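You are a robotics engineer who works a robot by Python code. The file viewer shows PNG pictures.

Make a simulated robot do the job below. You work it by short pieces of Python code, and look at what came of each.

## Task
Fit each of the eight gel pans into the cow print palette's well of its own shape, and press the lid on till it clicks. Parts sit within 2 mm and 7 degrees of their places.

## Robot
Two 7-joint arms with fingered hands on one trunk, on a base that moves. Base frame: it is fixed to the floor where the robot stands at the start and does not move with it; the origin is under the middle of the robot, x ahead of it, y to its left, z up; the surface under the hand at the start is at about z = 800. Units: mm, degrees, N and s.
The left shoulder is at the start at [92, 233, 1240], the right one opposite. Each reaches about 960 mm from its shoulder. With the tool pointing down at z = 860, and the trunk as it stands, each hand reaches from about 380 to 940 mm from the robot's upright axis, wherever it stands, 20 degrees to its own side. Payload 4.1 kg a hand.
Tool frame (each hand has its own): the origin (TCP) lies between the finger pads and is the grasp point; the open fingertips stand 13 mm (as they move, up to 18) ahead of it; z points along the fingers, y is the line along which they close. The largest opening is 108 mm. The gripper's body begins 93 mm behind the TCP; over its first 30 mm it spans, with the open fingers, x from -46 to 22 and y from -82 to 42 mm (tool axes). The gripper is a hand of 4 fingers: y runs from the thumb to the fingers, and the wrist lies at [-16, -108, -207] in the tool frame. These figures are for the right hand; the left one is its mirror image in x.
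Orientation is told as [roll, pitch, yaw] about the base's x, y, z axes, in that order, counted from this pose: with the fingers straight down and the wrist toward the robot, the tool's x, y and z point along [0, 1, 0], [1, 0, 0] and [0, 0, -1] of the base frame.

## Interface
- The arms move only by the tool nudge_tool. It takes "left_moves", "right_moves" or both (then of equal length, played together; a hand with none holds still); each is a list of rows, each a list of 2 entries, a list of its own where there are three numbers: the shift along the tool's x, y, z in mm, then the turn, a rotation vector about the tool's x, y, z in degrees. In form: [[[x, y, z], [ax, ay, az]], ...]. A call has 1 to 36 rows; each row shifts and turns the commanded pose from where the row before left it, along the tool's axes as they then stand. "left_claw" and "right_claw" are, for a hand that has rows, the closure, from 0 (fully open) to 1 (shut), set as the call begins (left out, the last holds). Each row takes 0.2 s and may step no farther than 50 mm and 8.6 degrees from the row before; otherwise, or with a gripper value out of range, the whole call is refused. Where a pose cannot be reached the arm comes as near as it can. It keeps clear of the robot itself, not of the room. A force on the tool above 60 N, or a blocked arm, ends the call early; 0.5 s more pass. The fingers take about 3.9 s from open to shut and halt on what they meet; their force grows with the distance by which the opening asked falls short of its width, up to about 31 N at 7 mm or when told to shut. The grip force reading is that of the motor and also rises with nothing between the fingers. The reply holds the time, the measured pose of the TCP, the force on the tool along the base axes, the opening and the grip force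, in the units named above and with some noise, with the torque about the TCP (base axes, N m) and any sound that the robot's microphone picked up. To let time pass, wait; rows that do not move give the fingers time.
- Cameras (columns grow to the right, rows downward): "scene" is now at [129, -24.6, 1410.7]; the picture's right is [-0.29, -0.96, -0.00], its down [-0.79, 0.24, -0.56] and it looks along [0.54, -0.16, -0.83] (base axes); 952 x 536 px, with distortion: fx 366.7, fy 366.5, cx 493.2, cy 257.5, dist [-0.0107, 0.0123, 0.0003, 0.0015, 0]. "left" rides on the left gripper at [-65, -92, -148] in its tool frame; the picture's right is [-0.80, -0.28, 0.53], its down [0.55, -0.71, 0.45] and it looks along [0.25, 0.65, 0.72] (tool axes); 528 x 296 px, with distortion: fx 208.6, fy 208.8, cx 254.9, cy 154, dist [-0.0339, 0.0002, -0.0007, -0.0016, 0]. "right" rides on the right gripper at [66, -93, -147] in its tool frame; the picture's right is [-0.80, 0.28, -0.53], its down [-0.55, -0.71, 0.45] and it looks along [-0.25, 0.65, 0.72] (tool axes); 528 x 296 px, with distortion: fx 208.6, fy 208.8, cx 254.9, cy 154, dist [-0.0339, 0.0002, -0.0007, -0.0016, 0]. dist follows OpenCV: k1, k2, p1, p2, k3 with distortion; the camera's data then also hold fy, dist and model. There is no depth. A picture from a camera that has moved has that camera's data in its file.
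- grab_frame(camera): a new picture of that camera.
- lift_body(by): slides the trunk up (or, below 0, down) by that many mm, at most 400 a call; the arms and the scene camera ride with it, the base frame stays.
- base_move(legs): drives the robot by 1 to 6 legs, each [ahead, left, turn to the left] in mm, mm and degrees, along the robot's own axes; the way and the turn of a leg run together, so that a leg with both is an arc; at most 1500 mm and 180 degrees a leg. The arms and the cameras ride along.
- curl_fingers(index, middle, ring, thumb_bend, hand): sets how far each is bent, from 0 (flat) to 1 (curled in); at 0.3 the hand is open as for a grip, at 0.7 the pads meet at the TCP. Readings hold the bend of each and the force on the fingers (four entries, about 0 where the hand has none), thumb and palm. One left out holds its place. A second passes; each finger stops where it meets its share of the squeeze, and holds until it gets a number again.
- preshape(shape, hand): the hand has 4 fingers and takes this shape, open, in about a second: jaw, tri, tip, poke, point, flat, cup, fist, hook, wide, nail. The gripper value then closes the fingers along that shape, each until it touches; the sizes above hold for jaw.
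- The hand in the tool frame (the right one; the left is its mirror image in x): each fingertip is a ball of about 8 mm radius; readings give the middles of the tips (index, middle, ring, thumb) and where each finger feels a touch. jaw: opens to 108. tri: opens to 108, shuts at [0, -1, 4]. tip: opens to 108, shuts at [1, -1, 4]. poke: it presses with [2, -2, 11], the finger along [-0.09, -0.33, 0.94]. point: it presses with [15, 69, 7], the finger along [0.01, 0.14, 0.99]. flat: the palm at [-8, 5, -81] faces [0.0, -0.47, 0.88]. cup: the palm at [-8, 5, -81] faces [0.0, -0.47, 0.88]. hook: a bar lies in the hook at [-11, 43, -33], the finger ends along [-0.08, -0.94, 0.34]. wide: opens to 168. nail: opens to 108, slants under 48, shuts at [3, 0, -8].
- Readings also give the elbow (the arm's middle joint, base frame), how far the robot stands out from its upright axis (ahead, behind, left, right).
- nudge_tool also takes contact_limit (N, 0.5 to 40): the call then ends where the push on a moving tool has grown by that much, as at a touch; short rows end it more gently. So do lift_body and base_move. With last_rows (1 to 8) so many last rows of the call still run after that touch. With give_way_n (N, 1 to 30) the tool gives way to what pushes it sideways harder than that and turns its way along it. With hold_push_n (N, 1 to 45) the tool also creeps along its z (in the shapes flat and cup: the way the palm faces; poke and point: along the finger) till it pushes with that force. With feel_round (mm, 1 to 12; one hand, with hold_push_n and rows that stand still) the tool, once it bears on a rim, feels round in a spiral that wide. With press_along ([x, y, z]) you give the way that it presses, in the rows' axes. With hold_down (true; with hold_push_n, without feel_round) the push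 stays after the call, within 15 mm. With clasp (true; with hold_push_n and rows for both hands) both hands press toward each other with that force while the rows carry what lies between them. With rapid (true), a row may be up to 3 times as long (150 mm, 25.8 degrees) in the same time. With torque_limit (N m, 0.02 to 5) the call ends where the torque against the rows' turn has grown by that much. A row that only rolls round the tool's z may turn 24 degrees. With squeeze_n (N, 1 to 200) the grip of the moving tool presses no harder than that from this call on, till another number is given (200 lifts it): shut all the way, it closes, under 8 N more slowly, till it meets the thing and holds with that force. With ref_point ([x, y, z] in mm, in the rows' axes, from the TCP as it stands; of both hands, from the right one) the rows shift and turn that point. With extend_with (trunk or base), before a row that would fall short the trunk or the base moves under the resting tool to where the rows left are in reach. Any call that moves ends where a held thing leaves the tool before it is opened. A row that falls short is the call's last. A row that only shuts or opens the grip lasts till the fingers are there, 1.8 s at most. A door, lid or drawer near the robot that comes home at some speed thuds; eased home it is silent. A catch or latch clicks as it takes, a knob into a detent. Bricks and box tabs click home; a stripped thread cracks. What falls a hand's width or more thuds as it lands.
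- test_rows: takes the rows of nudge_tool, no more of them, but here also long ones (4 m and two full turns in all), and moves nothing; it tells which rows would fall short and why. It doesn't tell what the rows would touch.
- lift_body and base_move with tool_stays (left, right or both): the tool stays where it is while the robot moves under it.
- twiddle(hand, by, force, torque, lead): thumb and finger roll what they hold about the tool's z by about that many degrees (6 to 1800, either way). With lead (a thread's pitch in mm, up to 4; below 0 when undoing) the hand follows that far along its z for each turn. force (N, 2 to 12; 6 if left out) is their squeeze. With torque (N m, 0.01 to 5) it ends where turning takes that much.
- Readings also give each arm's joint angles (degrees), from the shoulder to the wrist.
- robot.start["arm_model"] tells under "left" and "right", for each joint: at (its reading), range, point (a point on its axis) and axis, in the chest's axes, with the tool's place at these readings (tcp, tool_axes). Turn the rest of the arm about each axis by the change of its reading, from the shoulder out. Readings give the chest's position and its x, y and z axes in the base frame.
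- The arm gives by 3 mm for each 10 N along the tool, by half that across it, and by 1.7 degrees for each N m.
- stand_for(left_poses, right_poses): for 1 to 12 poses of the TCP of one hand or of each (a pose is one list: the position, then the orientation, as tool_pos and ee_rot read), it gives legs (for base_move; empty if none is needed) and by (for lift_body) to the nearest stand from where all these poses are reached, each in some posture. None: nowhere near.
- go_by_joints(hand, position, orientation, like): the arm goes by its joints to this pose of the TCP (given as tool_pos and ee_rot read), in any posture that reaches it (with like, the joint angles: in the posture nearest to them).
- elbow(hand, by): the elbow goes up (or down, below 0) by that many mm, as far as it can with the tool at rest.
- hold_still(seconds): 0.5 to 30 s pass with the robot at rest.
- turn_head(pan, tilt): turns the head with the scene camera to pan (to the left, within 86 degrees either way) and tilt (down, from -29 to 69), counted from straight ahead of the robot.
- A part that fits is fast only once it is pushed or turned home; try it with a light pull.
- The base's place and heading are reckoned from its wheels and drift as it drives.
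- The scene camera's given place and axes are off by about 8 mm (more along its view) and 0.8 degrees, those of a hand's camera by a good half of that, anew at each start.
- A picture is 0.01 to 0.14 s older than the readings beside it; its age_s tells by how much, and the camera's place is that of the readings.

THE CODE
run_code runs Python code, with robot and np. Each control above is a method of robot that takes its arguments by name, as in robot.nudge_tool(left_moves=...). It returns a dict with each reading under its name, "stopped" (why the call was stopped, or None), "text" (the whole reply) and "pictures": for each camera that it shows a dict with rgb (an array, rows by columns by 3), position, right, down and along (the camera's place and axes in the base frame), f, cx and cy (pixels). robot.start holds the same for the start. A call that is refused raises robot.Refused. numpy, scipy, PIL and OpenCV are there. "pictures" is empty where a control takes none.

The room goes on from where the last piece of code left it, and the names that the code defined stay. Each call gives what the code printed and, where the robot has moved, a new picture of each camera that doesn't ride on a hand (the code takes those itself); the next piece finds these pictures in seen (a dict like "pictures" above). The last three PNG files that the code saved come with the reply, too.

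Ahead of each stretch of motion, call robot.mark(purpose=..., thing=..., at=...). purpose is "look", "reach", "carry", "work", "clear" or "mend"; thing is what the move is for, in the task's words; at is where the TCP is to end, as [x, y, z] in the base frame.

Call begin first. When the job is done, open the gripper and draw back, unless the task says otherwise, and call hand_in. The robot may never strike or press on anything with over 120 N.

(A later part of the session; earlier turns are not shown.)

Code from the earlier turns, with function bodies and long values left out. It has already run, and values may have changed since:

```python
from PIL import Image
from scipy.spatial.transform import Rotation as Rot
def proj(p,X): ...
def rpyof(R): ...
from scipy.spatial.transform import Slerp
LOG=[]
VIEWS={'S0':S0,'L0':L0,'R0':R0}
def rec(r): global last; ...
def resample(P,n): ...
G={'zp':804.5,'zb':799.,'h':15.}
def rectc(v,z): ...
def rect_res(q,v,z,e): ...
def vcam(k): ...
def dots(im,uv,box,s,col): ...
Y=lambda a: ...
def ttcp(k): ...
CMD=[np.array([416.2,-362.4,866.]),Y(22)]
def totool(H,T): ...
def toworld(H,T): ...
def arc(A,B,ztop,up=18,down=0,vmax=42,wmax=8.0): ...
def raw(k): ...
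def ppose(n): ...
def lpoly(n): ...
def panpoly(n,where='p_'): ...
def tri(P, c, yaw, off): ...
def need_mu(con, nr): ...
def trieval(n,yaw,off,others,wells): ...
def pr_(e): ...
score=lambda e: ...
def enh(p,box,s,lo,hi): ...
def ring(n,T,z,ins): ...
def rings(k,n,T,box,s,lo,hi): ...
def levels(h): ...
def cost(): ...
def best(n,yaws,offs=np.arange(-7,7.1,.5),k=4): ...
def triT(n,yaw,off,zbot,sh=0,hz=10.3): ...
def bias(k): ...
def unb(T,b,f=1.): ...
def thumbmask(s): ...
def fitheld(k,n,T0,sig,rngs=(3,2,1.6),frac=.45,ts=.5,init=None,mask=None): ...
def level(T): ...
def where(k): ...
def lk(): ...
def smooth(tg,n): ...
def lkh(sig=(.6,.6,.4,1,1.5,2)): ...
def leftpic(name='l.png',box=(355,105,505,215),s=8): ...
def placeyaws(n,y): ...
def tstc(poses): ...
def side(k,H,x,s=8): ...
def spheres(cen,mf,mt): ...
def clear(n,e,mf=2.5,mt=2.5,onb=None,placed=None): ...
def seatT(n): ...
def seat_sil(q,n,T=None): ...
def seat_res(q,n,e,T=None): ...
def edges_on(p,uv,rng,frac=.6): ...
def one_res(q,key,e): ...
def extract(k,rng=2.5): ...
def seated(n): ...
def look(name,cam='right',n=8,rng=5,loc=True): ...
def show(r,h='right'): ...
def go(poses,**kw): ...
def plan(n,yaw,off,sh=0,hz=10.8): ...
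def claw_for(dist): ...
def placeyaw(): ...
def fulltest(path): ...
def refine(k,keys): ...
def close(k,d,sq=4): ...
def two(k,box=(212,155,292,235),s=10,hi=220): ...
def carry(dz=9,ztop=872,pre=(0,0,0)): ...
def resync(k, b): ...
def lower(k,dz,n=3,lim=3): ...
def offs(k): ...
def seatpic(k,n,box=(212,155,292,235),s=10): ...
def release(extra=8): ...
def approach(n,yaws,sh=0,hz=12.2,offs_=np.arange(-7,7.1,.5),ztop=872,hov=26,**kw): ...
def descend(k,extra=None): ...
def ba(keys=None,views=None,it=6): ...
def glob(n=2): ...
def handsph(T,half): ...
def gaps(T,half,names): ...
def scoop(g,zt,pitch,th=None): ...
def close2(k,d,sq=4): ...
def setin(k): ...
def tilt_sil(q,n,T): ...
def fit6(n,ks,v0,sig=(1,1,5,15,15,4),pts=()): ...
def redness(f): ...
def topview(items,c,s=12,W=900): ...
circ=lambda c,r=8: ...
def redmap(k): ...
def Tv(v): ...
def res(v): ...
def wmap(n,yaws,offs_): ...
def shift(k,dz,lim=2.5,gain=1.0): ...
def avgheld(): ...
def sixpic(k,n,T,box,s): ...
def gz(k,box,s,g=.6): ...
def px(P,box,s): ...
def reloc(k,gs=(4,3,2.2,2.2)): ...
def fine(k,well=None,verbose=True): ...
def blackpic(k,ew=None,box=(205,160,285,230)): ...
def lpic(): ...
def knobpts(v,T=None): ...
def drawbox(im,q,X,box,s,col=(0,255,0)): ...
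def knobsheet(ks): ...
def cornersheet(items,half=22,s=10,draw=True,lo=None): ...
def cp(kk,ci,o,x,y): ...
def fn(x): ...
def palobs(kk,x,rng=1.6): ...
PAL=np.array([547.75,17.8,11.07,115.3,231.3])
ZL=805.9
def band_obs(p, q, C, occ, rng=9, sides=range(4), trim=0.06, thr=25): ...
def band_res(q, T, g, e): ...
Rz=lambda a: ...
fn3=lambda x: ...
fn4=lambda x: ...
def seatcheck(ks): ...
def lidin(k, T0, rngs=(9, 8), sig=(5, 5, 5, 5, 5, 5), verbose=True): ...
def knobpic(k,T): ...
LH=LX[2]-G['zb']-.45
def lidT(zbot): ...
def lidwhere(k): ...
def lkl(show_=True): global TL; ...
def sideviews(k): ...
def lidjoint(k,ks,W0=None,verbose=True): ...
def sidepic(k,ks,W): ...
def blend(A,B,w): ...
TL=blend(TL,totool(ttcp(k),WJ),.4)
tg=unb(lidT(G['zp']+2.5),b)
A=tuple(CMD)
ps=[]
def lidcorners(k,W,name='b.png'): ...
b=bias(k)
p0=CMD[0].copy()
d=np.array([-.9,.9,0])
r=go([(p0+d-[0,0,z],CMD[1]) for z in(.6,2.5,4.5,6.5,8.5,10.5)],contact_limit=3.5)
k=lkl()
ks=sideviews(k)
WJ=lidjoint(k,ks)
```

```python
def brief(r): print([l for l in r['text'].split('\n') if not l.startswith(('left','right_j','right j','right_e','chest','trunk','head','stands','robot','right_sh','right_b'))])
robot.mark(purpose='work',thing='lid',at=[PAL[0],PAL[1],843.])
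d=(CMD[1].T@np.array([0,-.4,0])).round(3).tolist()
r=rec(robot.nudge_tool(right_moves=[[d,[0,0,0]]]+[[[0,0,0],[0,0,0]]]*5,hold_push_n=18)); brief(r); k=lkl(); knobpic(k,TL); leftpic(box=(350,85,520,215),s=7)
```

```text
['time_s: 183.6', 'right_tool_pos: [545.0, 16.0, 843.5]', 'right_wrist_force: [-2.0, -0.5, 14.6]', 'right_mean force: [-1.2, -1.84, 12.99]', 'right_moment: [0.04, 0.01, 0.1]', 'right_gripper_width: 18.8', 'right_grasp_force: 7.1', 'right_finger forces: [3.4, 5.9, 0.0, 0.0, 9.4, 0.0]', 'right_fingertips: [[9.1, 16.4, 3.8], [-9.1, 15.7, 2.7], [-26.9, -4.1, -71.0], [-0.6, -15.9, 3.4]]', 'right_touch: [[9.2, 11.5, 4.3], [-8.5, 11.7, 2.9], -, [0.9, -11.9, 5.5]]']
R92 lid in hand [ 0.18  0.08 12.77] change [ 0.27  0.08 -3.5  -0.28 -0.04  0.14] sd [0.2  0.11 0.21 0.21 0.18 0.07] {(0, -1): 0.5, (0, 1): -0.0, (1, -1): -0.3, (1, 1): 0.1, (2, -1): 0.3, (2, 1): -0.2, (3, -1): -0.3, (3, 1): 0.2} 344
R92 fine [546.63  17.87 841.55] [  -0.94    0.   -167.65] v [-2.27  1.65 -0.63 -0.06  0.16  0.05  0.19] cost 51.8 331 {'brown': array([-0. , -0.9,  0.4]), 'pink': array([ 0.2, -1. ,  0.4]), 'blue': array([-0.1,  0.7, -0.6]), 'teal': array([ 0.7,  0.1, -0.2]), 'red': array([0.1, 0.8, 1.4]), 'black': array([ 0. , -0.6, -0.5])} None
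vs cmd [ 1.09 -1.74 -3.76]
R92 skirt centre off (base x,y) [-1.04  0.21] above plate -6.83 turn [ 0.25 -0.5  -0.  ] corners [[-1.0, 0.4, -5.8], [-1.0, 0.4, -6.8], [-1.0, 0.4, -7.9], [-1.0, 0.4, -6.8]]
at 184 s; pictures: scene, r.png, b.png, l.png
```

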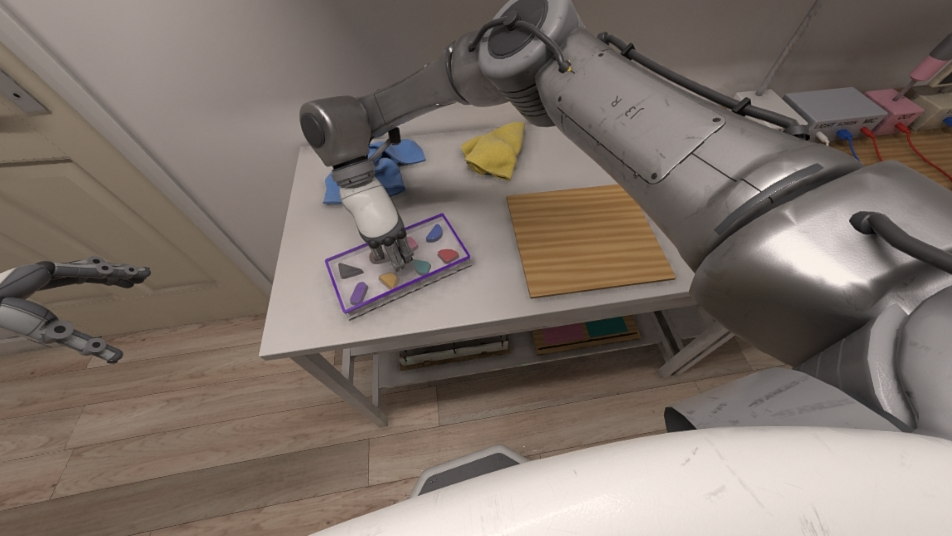

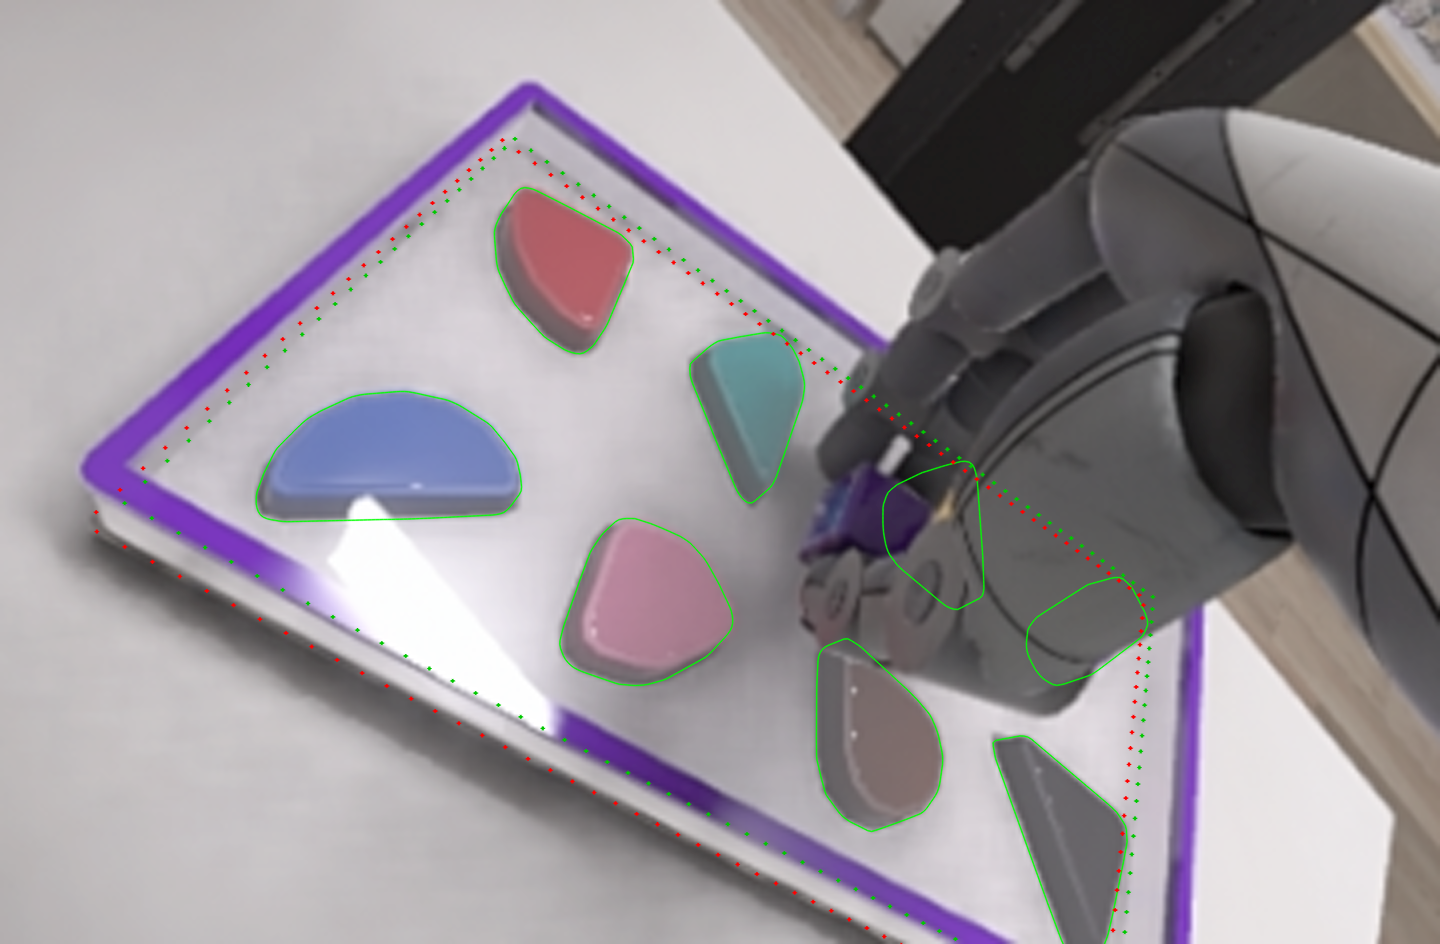

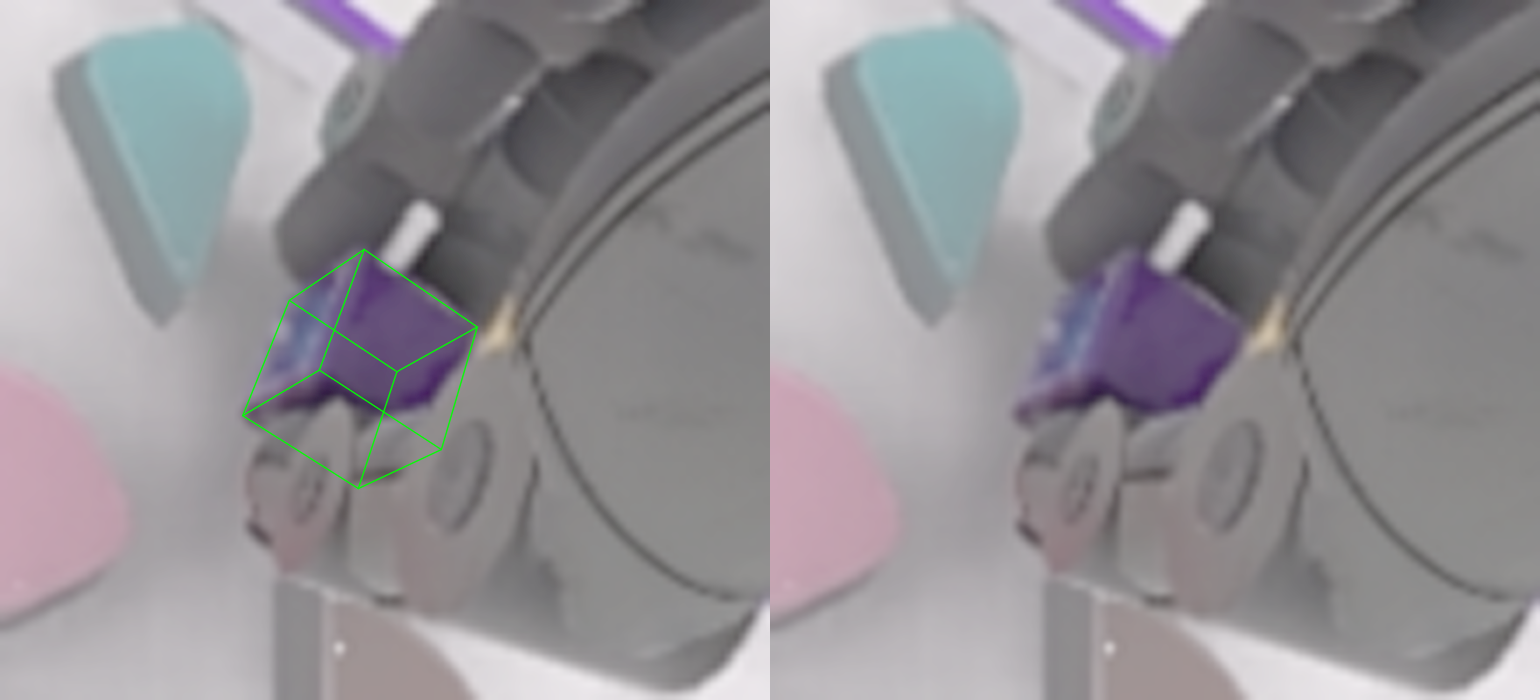

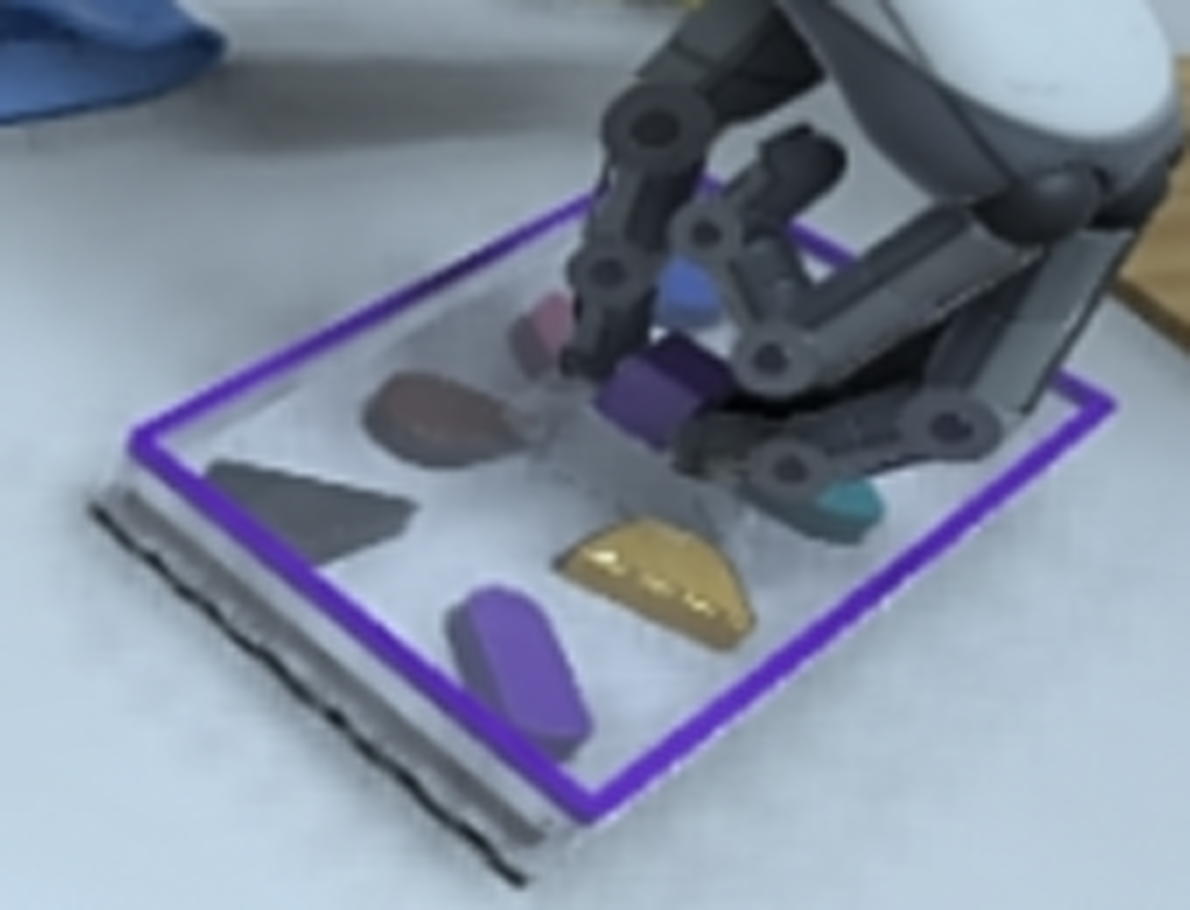

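```python
print(set(a for l in LOG for a in l)-set(LOG[-1]))
r=rec(robot.nudge_tool(right_moves=[[[0,0,0],[0,0,0]]]*7,hold_push_n=30)); brief(r); k=lkl(); knobpic(k,TL); leftpic(box=(350,85,520,215),s=7)
```

```text
{'stopped in row 3 (right hand)', 'stopped in row 5 (right hand)', 'stopped in row 13 (right hand)', "left joints allow a turn about the tool's z of", 'stopped in row 2 (right hand)', 'stopped in row 6 (right hand)'}
['time_s: 185.2', 'right_tool_pos: [544.5, 17.9, 841.2]', 'right_wrist_force: [-0.3, -4.0, 27.7]', 'right_mean force: [-0.63, -3.36, 25.6]', 'right_moment: [-0.07, -0.1, 0.04]', 'right_gripper_width: 18.4', 'right_grasp_force: 7.1', 'right_finger forces: [6.9, 6.7, 0.1, 0.0, 19.3, 0.0]', 'right_fingertips: [[8.0, 16.9, 3.3], [-8.7, 16.2, 3.8], [-26.9, -4.1, -71.0], [-0.6, -15.1, 3.2]]', 'right_touch: [[10.0, 13.3, 7.4], [-9.2, 10.2, 4.0], -, [2.4, -14.9, 7.6]]', 'heard: snap']
R93 lid in hand [ 0.51  0.97 12.65] change [ 0.33  0.89 -0.12 -0.32 -0.17 -0.06] sd [0.2  0.1  0.2  0.2  0.18 0.07] {(0, -1): -0.2, (0, 1): 0.0, (1, -1): -0.3, (1, 1): 0.0, (2, -1): 0.3, (2, 1): -0.3, (3, -1): -0.3, (3, 1): 0.2} 352
R93 fine [547.1   17.93 840.51] [  -0.8     0.16 -167.77] v [-2.25  1.18 -1.15 -0.1   0.24 -0.04  0.22] cost 49.3 333 {'brown': array([-0. , -0.9, -0.1]), 'pink': array([ 0.2, -1. ,  0.6]), 'blue': array([-0. ,  0.6, -0.4]), 'teal': array([ 0.7,  0.1, -0.1]), 'red': array([0.1, 0.7, 1.5]), 'black': array([ 0. , -0.6, -0.5])} None
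vs cmd [ 1.57 -1.68 -4.8 ]
R93 skirt centre off (base x,y) [-1.38 -0.27] above plate -7.75 turn [ 0.27 -0.34 -0.06] corners [[-1.3, -0.1, -6.8], [-1.3, 0.1, -7.6], [-1.5, 0.1, -8.7], [-1.5, -0.1, -8.0]]
at 185 s; pictures: scene, r.png, b.png, l.png
```

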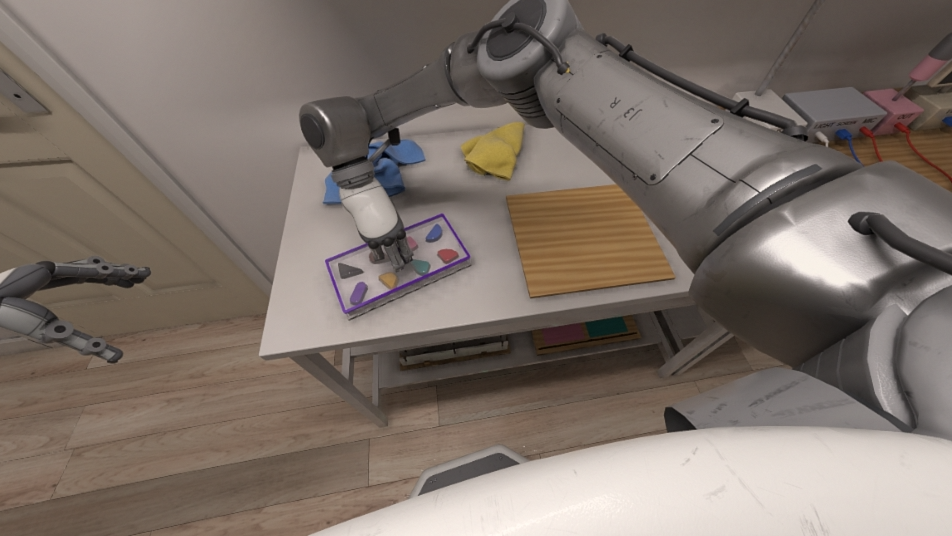

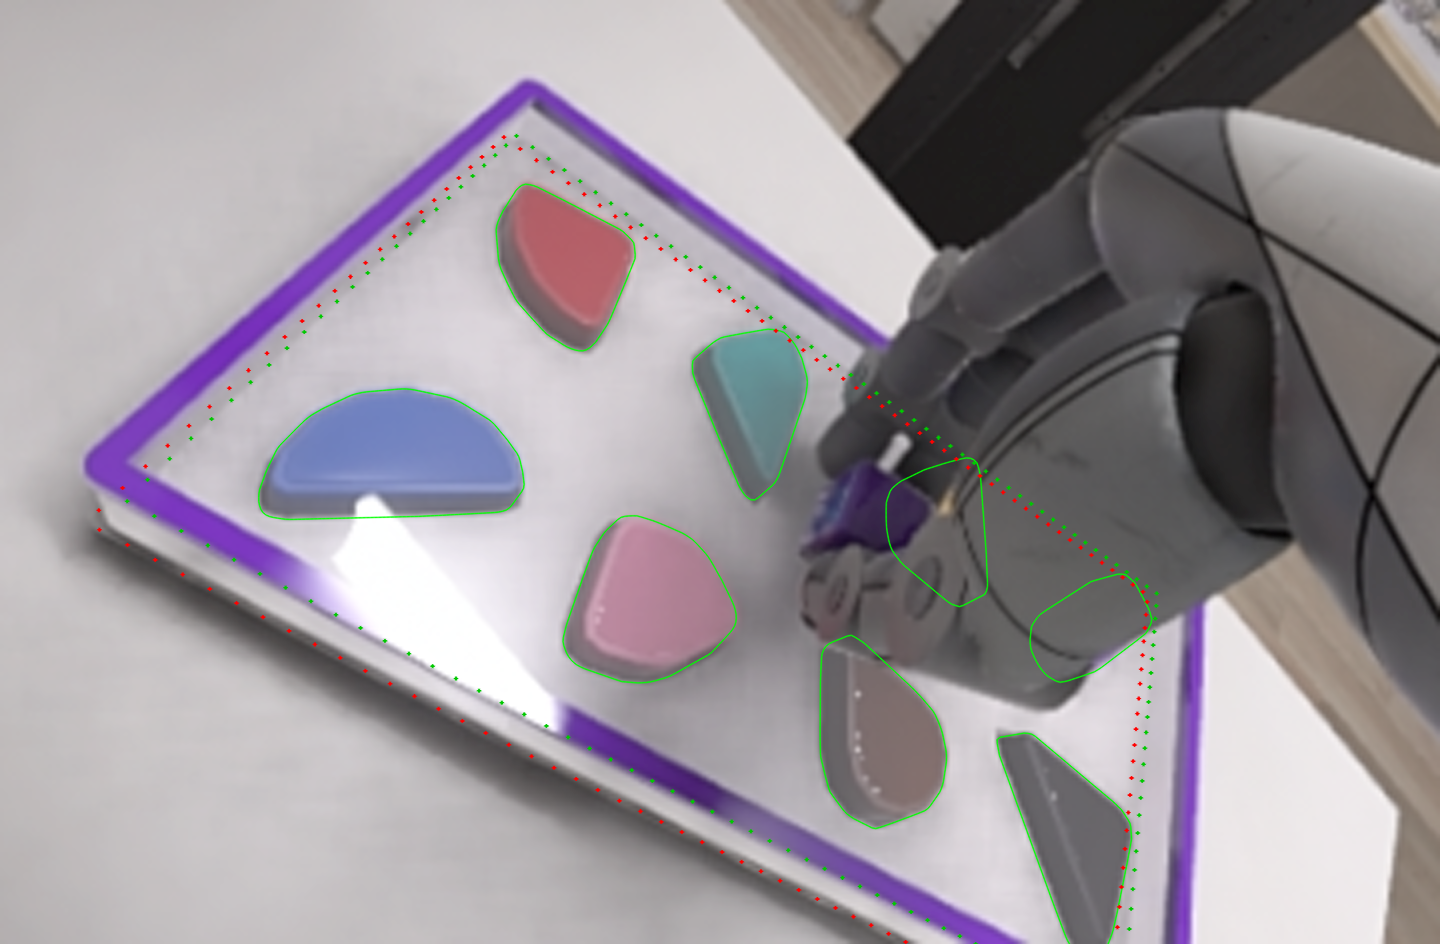

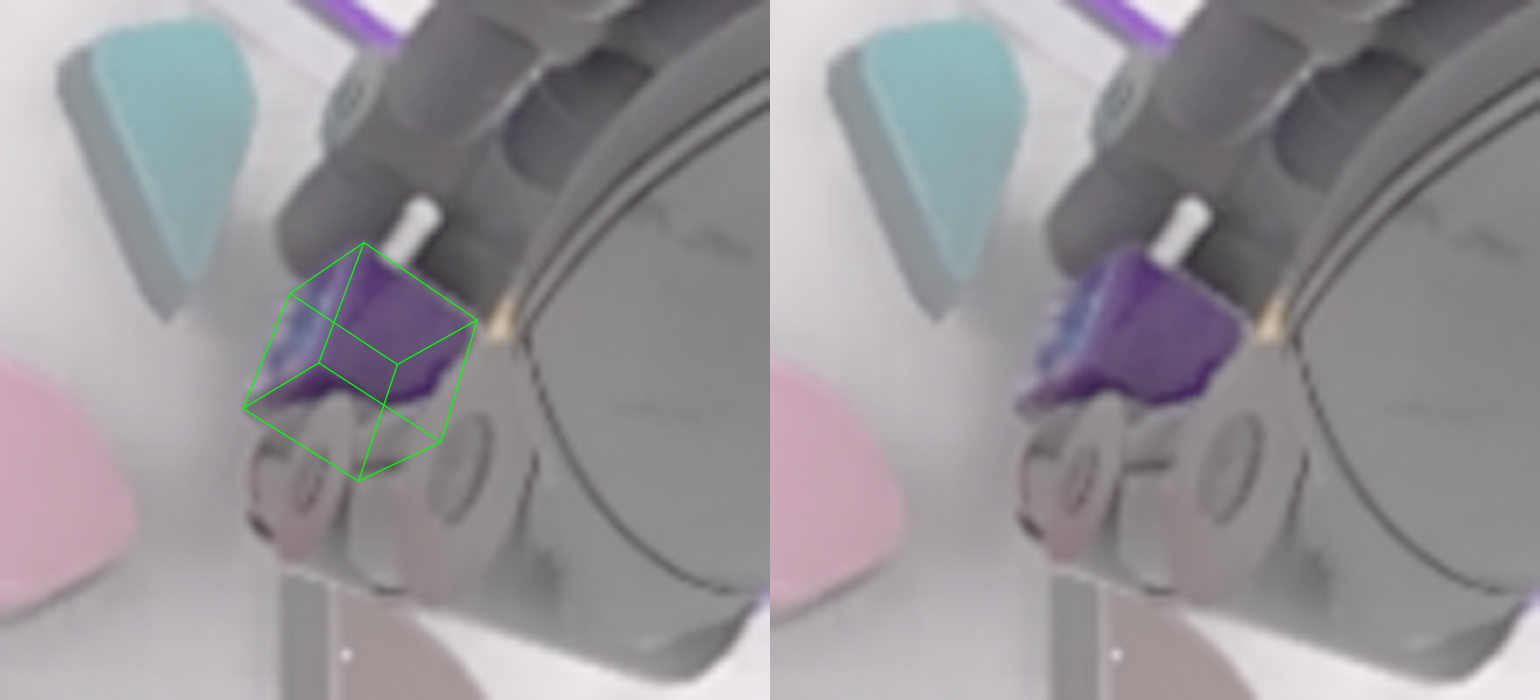

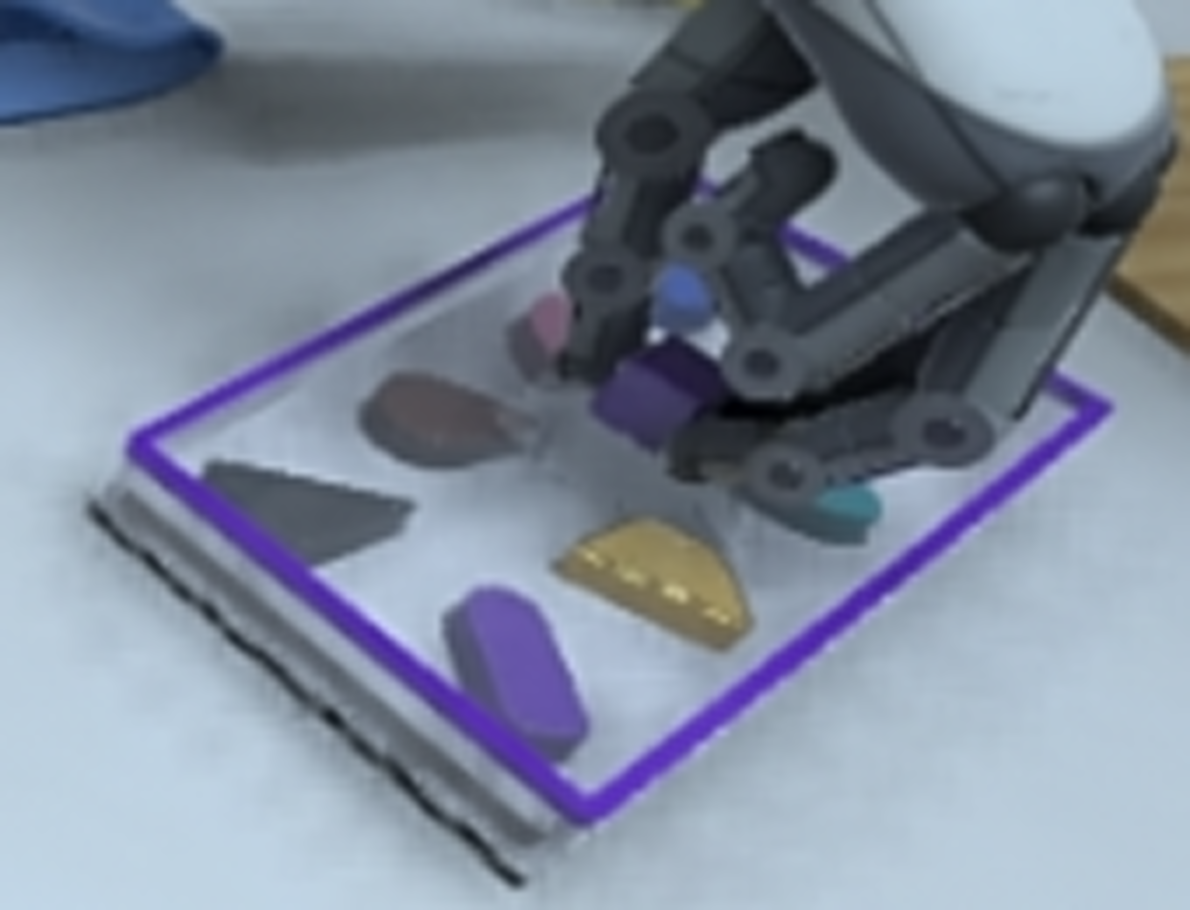

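```python
Z=[[0,0,0],[0,0,0]]
robot.mark(purpose='work',thing='lid',at=[PAL[0],PAL[1],842.])
r=rec(robot.nudge_tool(right_moves=[[[0,0,-3.8],[0,0,0]],[[0,0,-3.6],[0,0,0]]])); brief(r)
F=r['right_wrist_force'][2]; dz=float(np.clip((F+3.3)*.3,0,3.5)); print('next step up',dz)
if F>-2.5:
    r=rec(robot.nudge_tool(right_moves=[[[0,0,-dz],[0,0,0]],Z,Z,Z])); brief(r)
k=lkl(); leftpic(box=(350,85,520,215),s=7)
```

```text
['time_s: 185.9', 'right_tool_pos: [544.6, 17.6, 841.7]', 'right_wrist_force: [-1.0, -0.2, 11.4]', 'right_moment: [0.02, -0.06, 0.0]', 'right_gripper_width: 17.5', 'right_grasp_force: 6.8', 'right_finger forces: [3.2, 5.1, 0.0, 0.0, 10.1, 0.0]', 'right_fingertips: [[8.0, 16.9, 3.3], [-8.7, 16.2, 3.8], [-26.9, -4.1, -71.0], [-0.6, -15.1, 3.2]]', 'right_touch: [[8.7, 11.8, 4.1], [-8.7, 10.5, 4.1], -, [1.1, -10.9, 5.3]]']
next step up 3.5
['time_s: 186.8', 'right_tool_pos: [543.5, 16.2, 842.5]', 'right_wrist_force: [0.5, 0.3, 4.7]', 'right_mean force: [-0.06, 0.21, 4.56]', 'right_moment: [0.0, 0.0, 0.04]', 'right_gripper_width: 16.9', 'right_grasp_force: 7.0', 'right_finger forces: [2.8, 4.5, 0.1, 0.0, 7.3, 0.0]', 'right_fingertips: [[8.0, 16.9, 3.3], [-8.7, 16.2, 3.8], [-26.9, -4.1, -71.0], [-0.6, -15.1, 3.2]]', 'right_touch: [[8.7, 11.0, 3.7], [-9.2, 11.0, 4.0], -, [0.0, -8.6, 3.4]]']
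R94 lid in hand [ 0.03  0.45 13.65] change [-0.48 -0.51  1.    0.75  0.43  0.06] sd [0.21 0.11 0.22 0.22 0.19 0.07] {(0, -1): 0.5, (0, 1): 0.0, (1, -1): -0.4, (1, 1): 0.0, (2, -1): 0.3, (2, 1): -0.2, (3, -1): -0.2, (3, 1): 0.1} 342
R94 fine [546.84  17.48 841.65] [  -1.08   -0.33 -167.64] v [-3.45  1.57  0.03 -0.03  0.2  -0.03  0.2 ] cost 57.2 332 {'brown': array([-0. , -0.9, -0.5]), 'pink': array([ 0.2, -0.9,  0.5]), 'blue': array([-0. ,  0.6, -0.3]), 'teal': array([ 0.7,  0.1, -0.3]), 'red': array([0.1, 0.7, 1.5]), 'black': array([-0. , -0.6, -0.6])} None
vs cmd [ 1.31 -2.13 -3.66]
R94 skirt centre off (base x,y) [-1.27 -0.12] above plate -7.6 turn [ 0.13 -0.59  0.01] corners [[-1.3, 0.1, -6.7], [-1.3, 0.1, -8.0], [-1.2, 0.1, -8.5], [-1.3, 0.1, -7.2]]
at 187 s; pictures: scene, r.png, l.png
```

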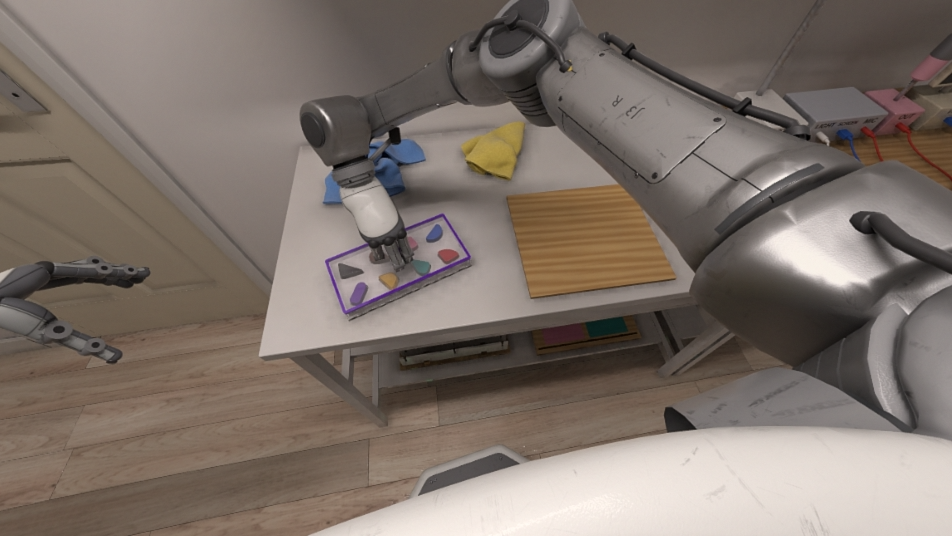

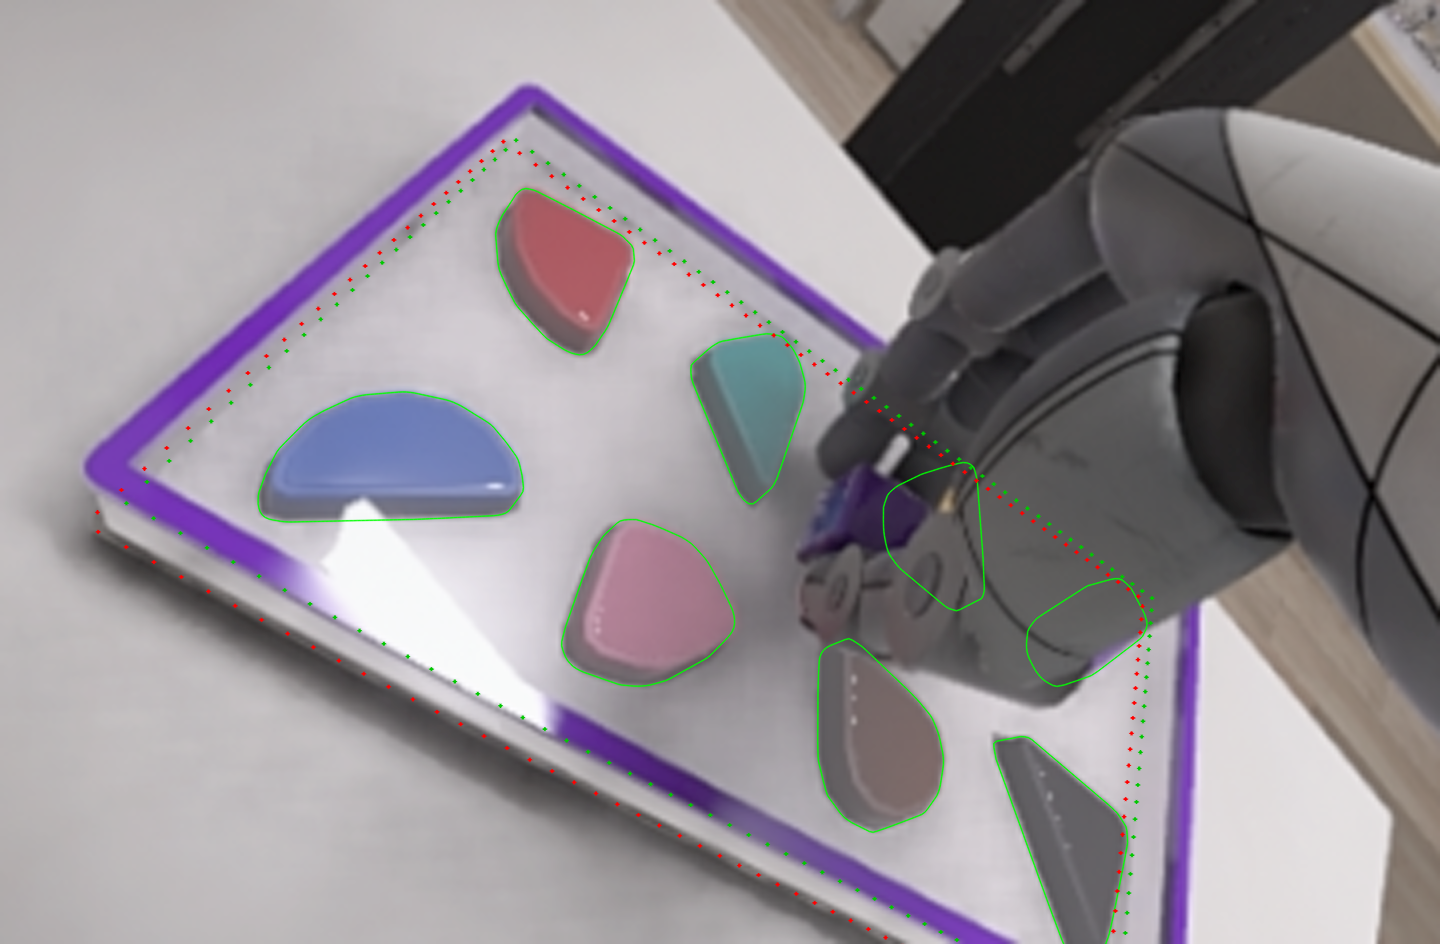

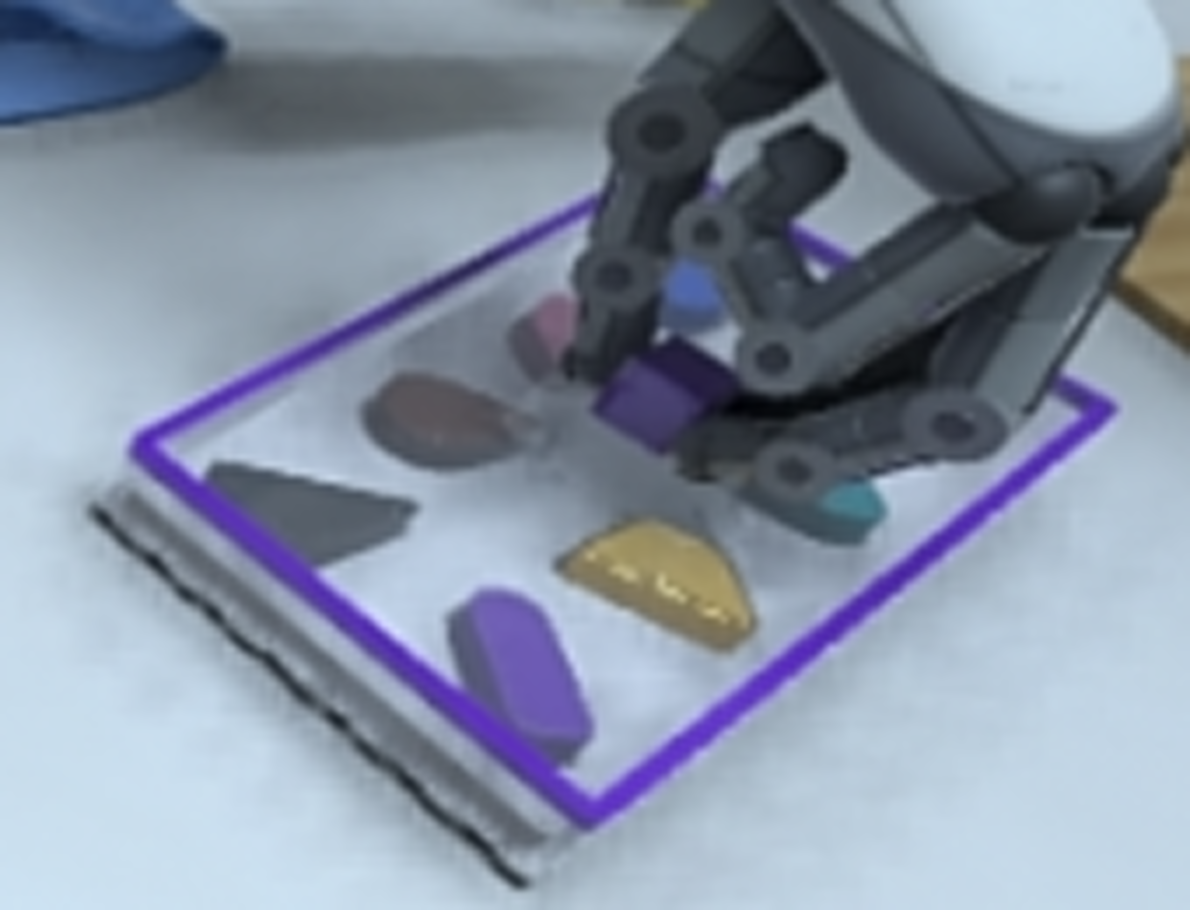

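```python
r=rec(robot.nudge_tool(right_moves=[[[0,0,-2.4],[0,0,0]],[[0,0,-1.8],[0,0,0]],Z,Z,Z])); brief(r)
k=lkl(); leftpic(box=(350,85,520,215),s=7)
```

```text
['time_s: 187.9', 'right_tool_pos: [543.5, 17.0, 844.3]', 'right_wrist_force: [-1.5, -1.2, -2.8]', 'right_mean force: [-2.09, -1.06, -2.41]', 'right_moment: [0.01, 0.0, -0.01]', 'right_gripper_width: 15.9', 'right_grasp_force: 7.0', 'right_finger forces: [3.1, 4.7, 0.0, 0.0, 5.8, 0.0]', 'right_fingertips: [[8.0, 16.9, 3.3], [-8.7, 16.2, 3.8], [-26.9, -4.1, -71.0], [-0.6, -15.1, 3.2]]', 'right_touch: [[8.6, 11.6, 3.6], [-9.4, 11.9, 3.8], -, [-0.6, -8.6, 2.5]]']
R95 lid in hand [ 0.24  1.04 14.87] change [ 0.21  0.59  1.22 -0.02 -0.17  0.04] sd [0.2  0.11 0.2  0.2  0.19 0.07] {(0, -1): -0.4, (0, 1): 0.0, (1, -1): -0.3, (1, 1): 0.1, (2, -1): 0.3, (2, 1): -0.2, (3, -1): -0.2, (3, 1): 0.1} 348
R95 fine [547.28  17.67 842.6 ] [  -0.98   -0.34 -167.62] v [-4.35  1.67 -0.5   0.01  0.2   0.06  0.2 ] cost 58.3 333 {'brown': array([-0. , -0.9,  0.2]), 'pink': array([-0. , -1. ,  0.3]), 'blue': array([-0.1,  0.6, -0.6]), 'teal': array([ 0.7,  0. , -0.2]), 'red': array([0.1, 0.7, 1.5]), 'black': array([ 0. , -0.4, -0.9])} None
vs cmd [ 1.74 -1.94 -2.7 ]
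R95 skirt centre off (base x,y) [-1.39 -0.24] above plate -7.87 turn [ 0.2  -0.56 -0.01] corners [[-1.4, 0.0, -6.8], [-1.4, 0.0, -8.1], [-1.4, 0.0, -8.9], [-1.4, 0.0, -7.7]]
at 188 s; pictures: scene, r.png, l.png
```

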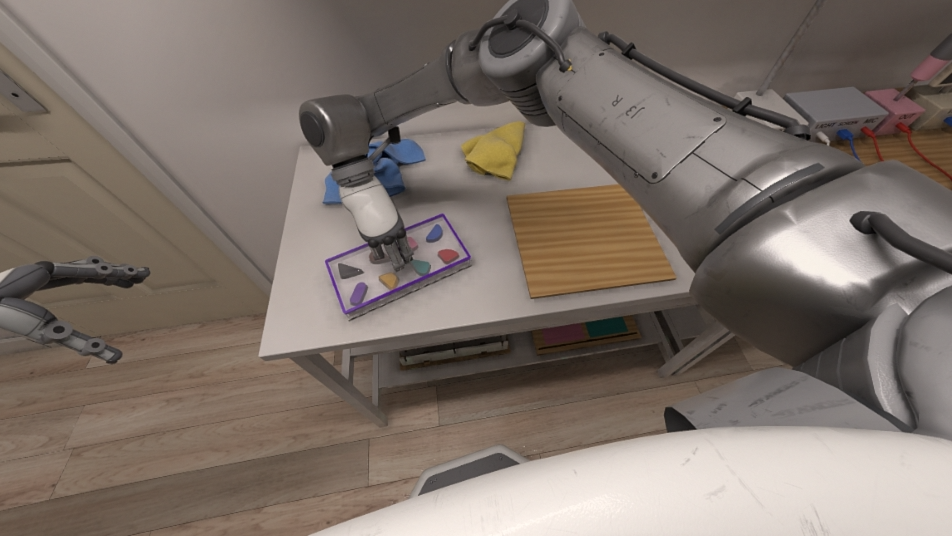

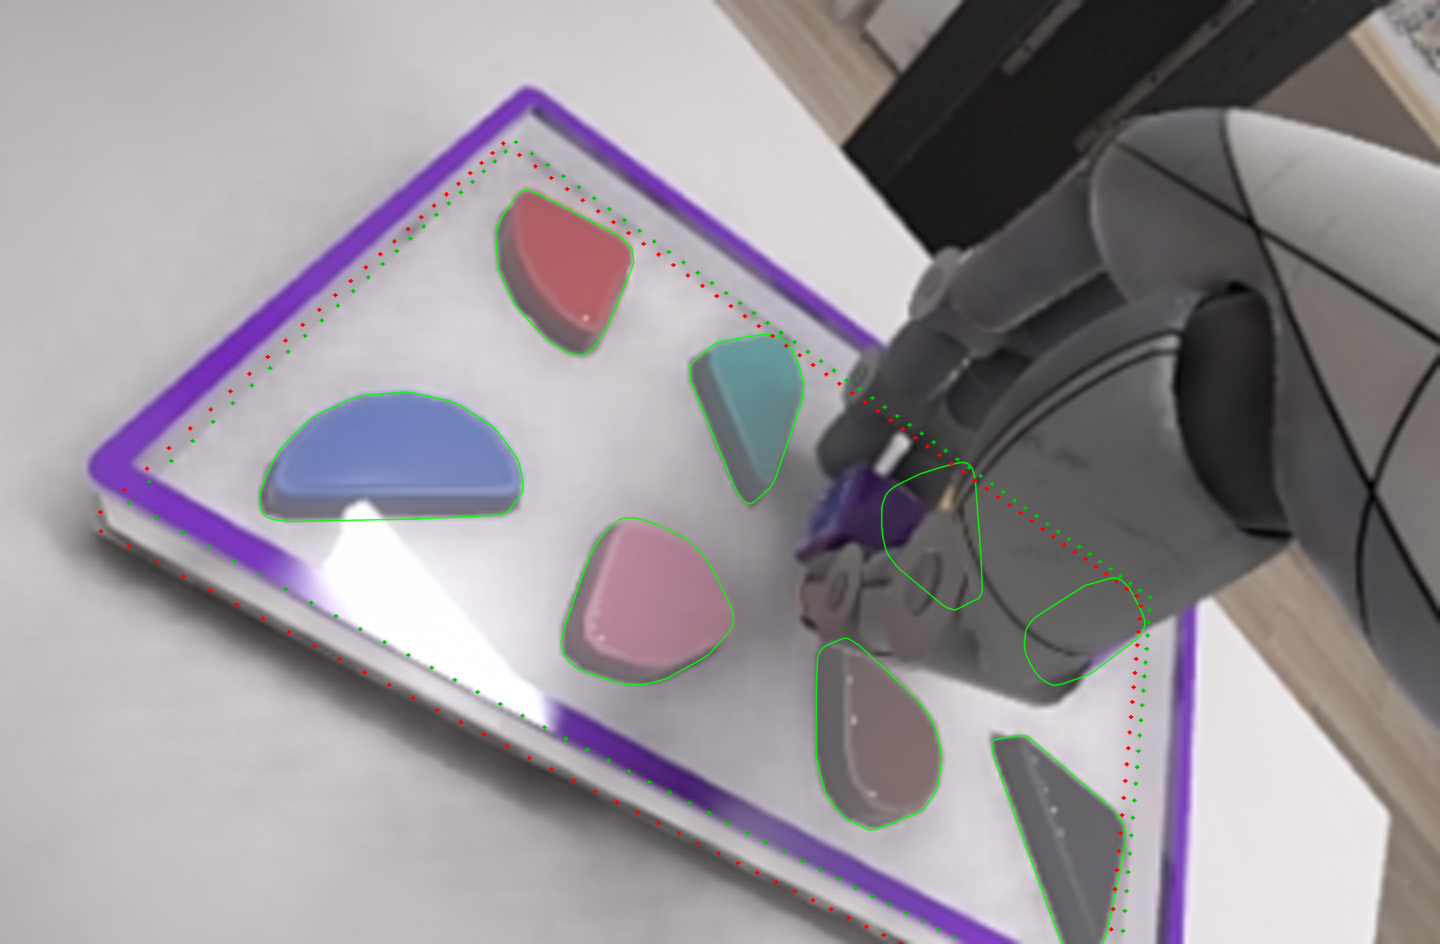

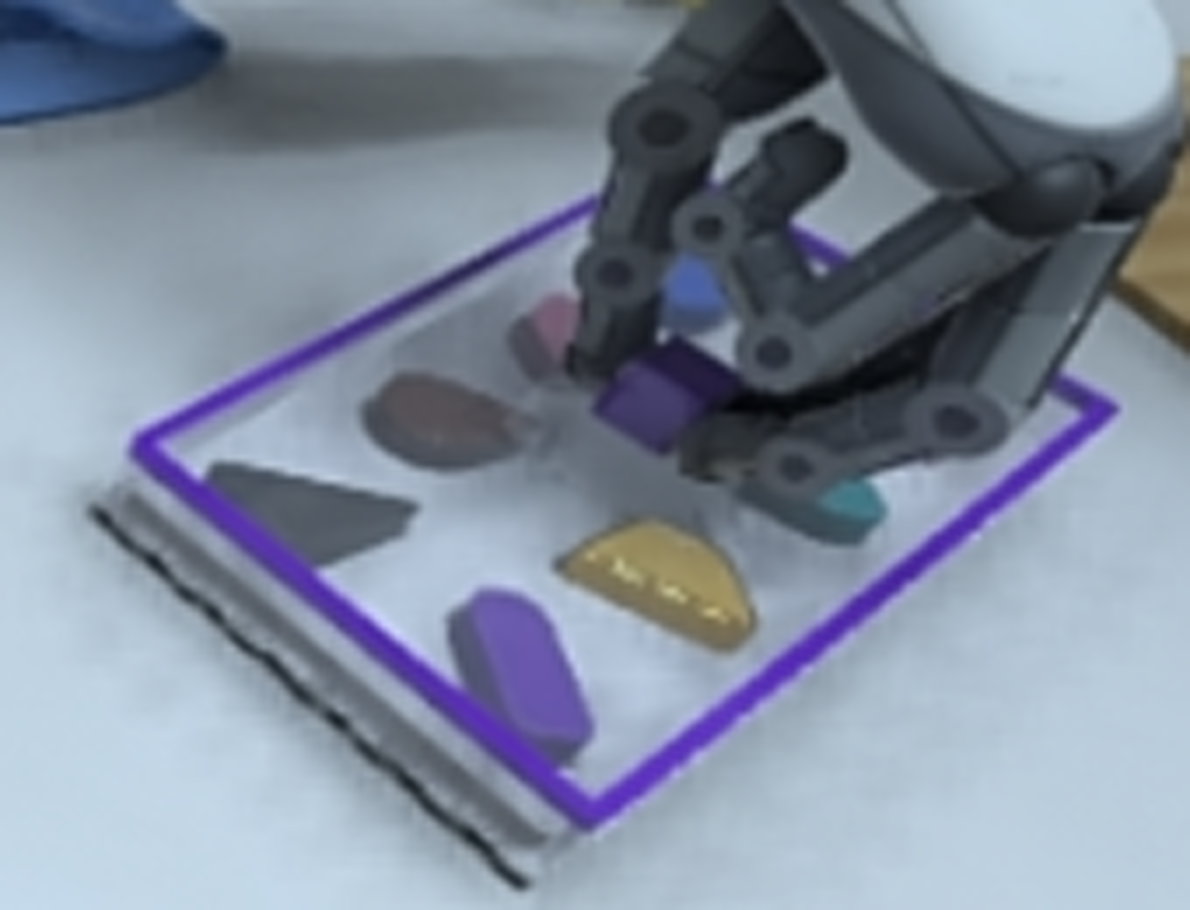

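```python
CMD[0]=np.array([CMD[0][0],CMD[0][1]-.4,845.])
B=(np.array([520,-170,955.]),Y(170)); path=arc(tuple(CMD),B,955,up=35,down=0,vmax=40); bad=tstc(path); print(len(path),bad)
if not bad:
    robot.mark(purpose='clear',thing='lid',at=B[0].tolist())
    r=go([tuple(CMD)]*2,right_claw=claw_for(48)); brief(r)
    if max(r['right_finger forces'])<.6: r=go(path,right_claw=0); brief(r)
```

```text
10 None
t 189.5 stop None | pos [544.8, 16.4, 844.4] [-0.9, -0.4, -167.5] F [-0.65, -0.37, -0.7] w 29.0 ff [0.1, 0.0, 0.0, 0.0, 0.0, 0.0] j [  89   15 -112   54  -44   89   30]
   tips [[8.8, 22.8, 4.8], [-9.6, 24.4, 5.2], [-0.7, -23.9, 3.3]] touch None chest z 1207.9
['time_s: 189.5', 'right_tool_pos: [544.8, 16.4, 844.4]', 'right_wrist_force: [-0.4, -0.1, -0.3]', 'right_mean force: [-0.65, -0.37, -0.7]', 'right_moment: [-0.02, 0.0, 0.06]', 'right_gripper_width: 29.0', 'right_grasp_force: 0.1', 'right_finger forces: [0.1, 0.0, 0.0, 0.0, 0.0, 0.0]', 'right_fingertips: [[8.8, 22.8, 4.8], [-9.6, 24.4, 5.2], [-27.0, -7.1, -60.3], [-0.7, -23.9, 3.3]]']
t 192.0 stop None | pos [521.0, -173.9, 952.2] [-0.3, 0.0, 170.3] F [0.6, -0.3, 0.7] w 104.6 ff [0.0, 0.1, 0.1, 0.1, 0.0, 0.0] j [  93   51 -111   85  -43   83   44]
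   tips [[9.3, 60.6, 3.7], [-9.5, 61.2, 4.7], [-6.5, -61.4, 2.3]] touch None chest z 1217.1
['time_s: 192.0', 'right_tool_pos: [521.0, -173.9, 952.2]', 'right_wrist_force: [0.6, -0.3, 0.7]', 'right_moment: [0.02, -0.03, 0.01]', 'right_gripper_width: 104.6', 'right_grasp_force: 0.0', 'right_finger forces: [0.0, 0.1, 0.1, 0.1, 0.0, 0.0]', 'right_fingertips: [[9.3, 60.6, 3.7], [-9.5, 61.2, 4.7], [-27.0, -7.1, -60.3], [-6.5, -61.4, 2.3]]']
at 192 s; pictures: scene
```

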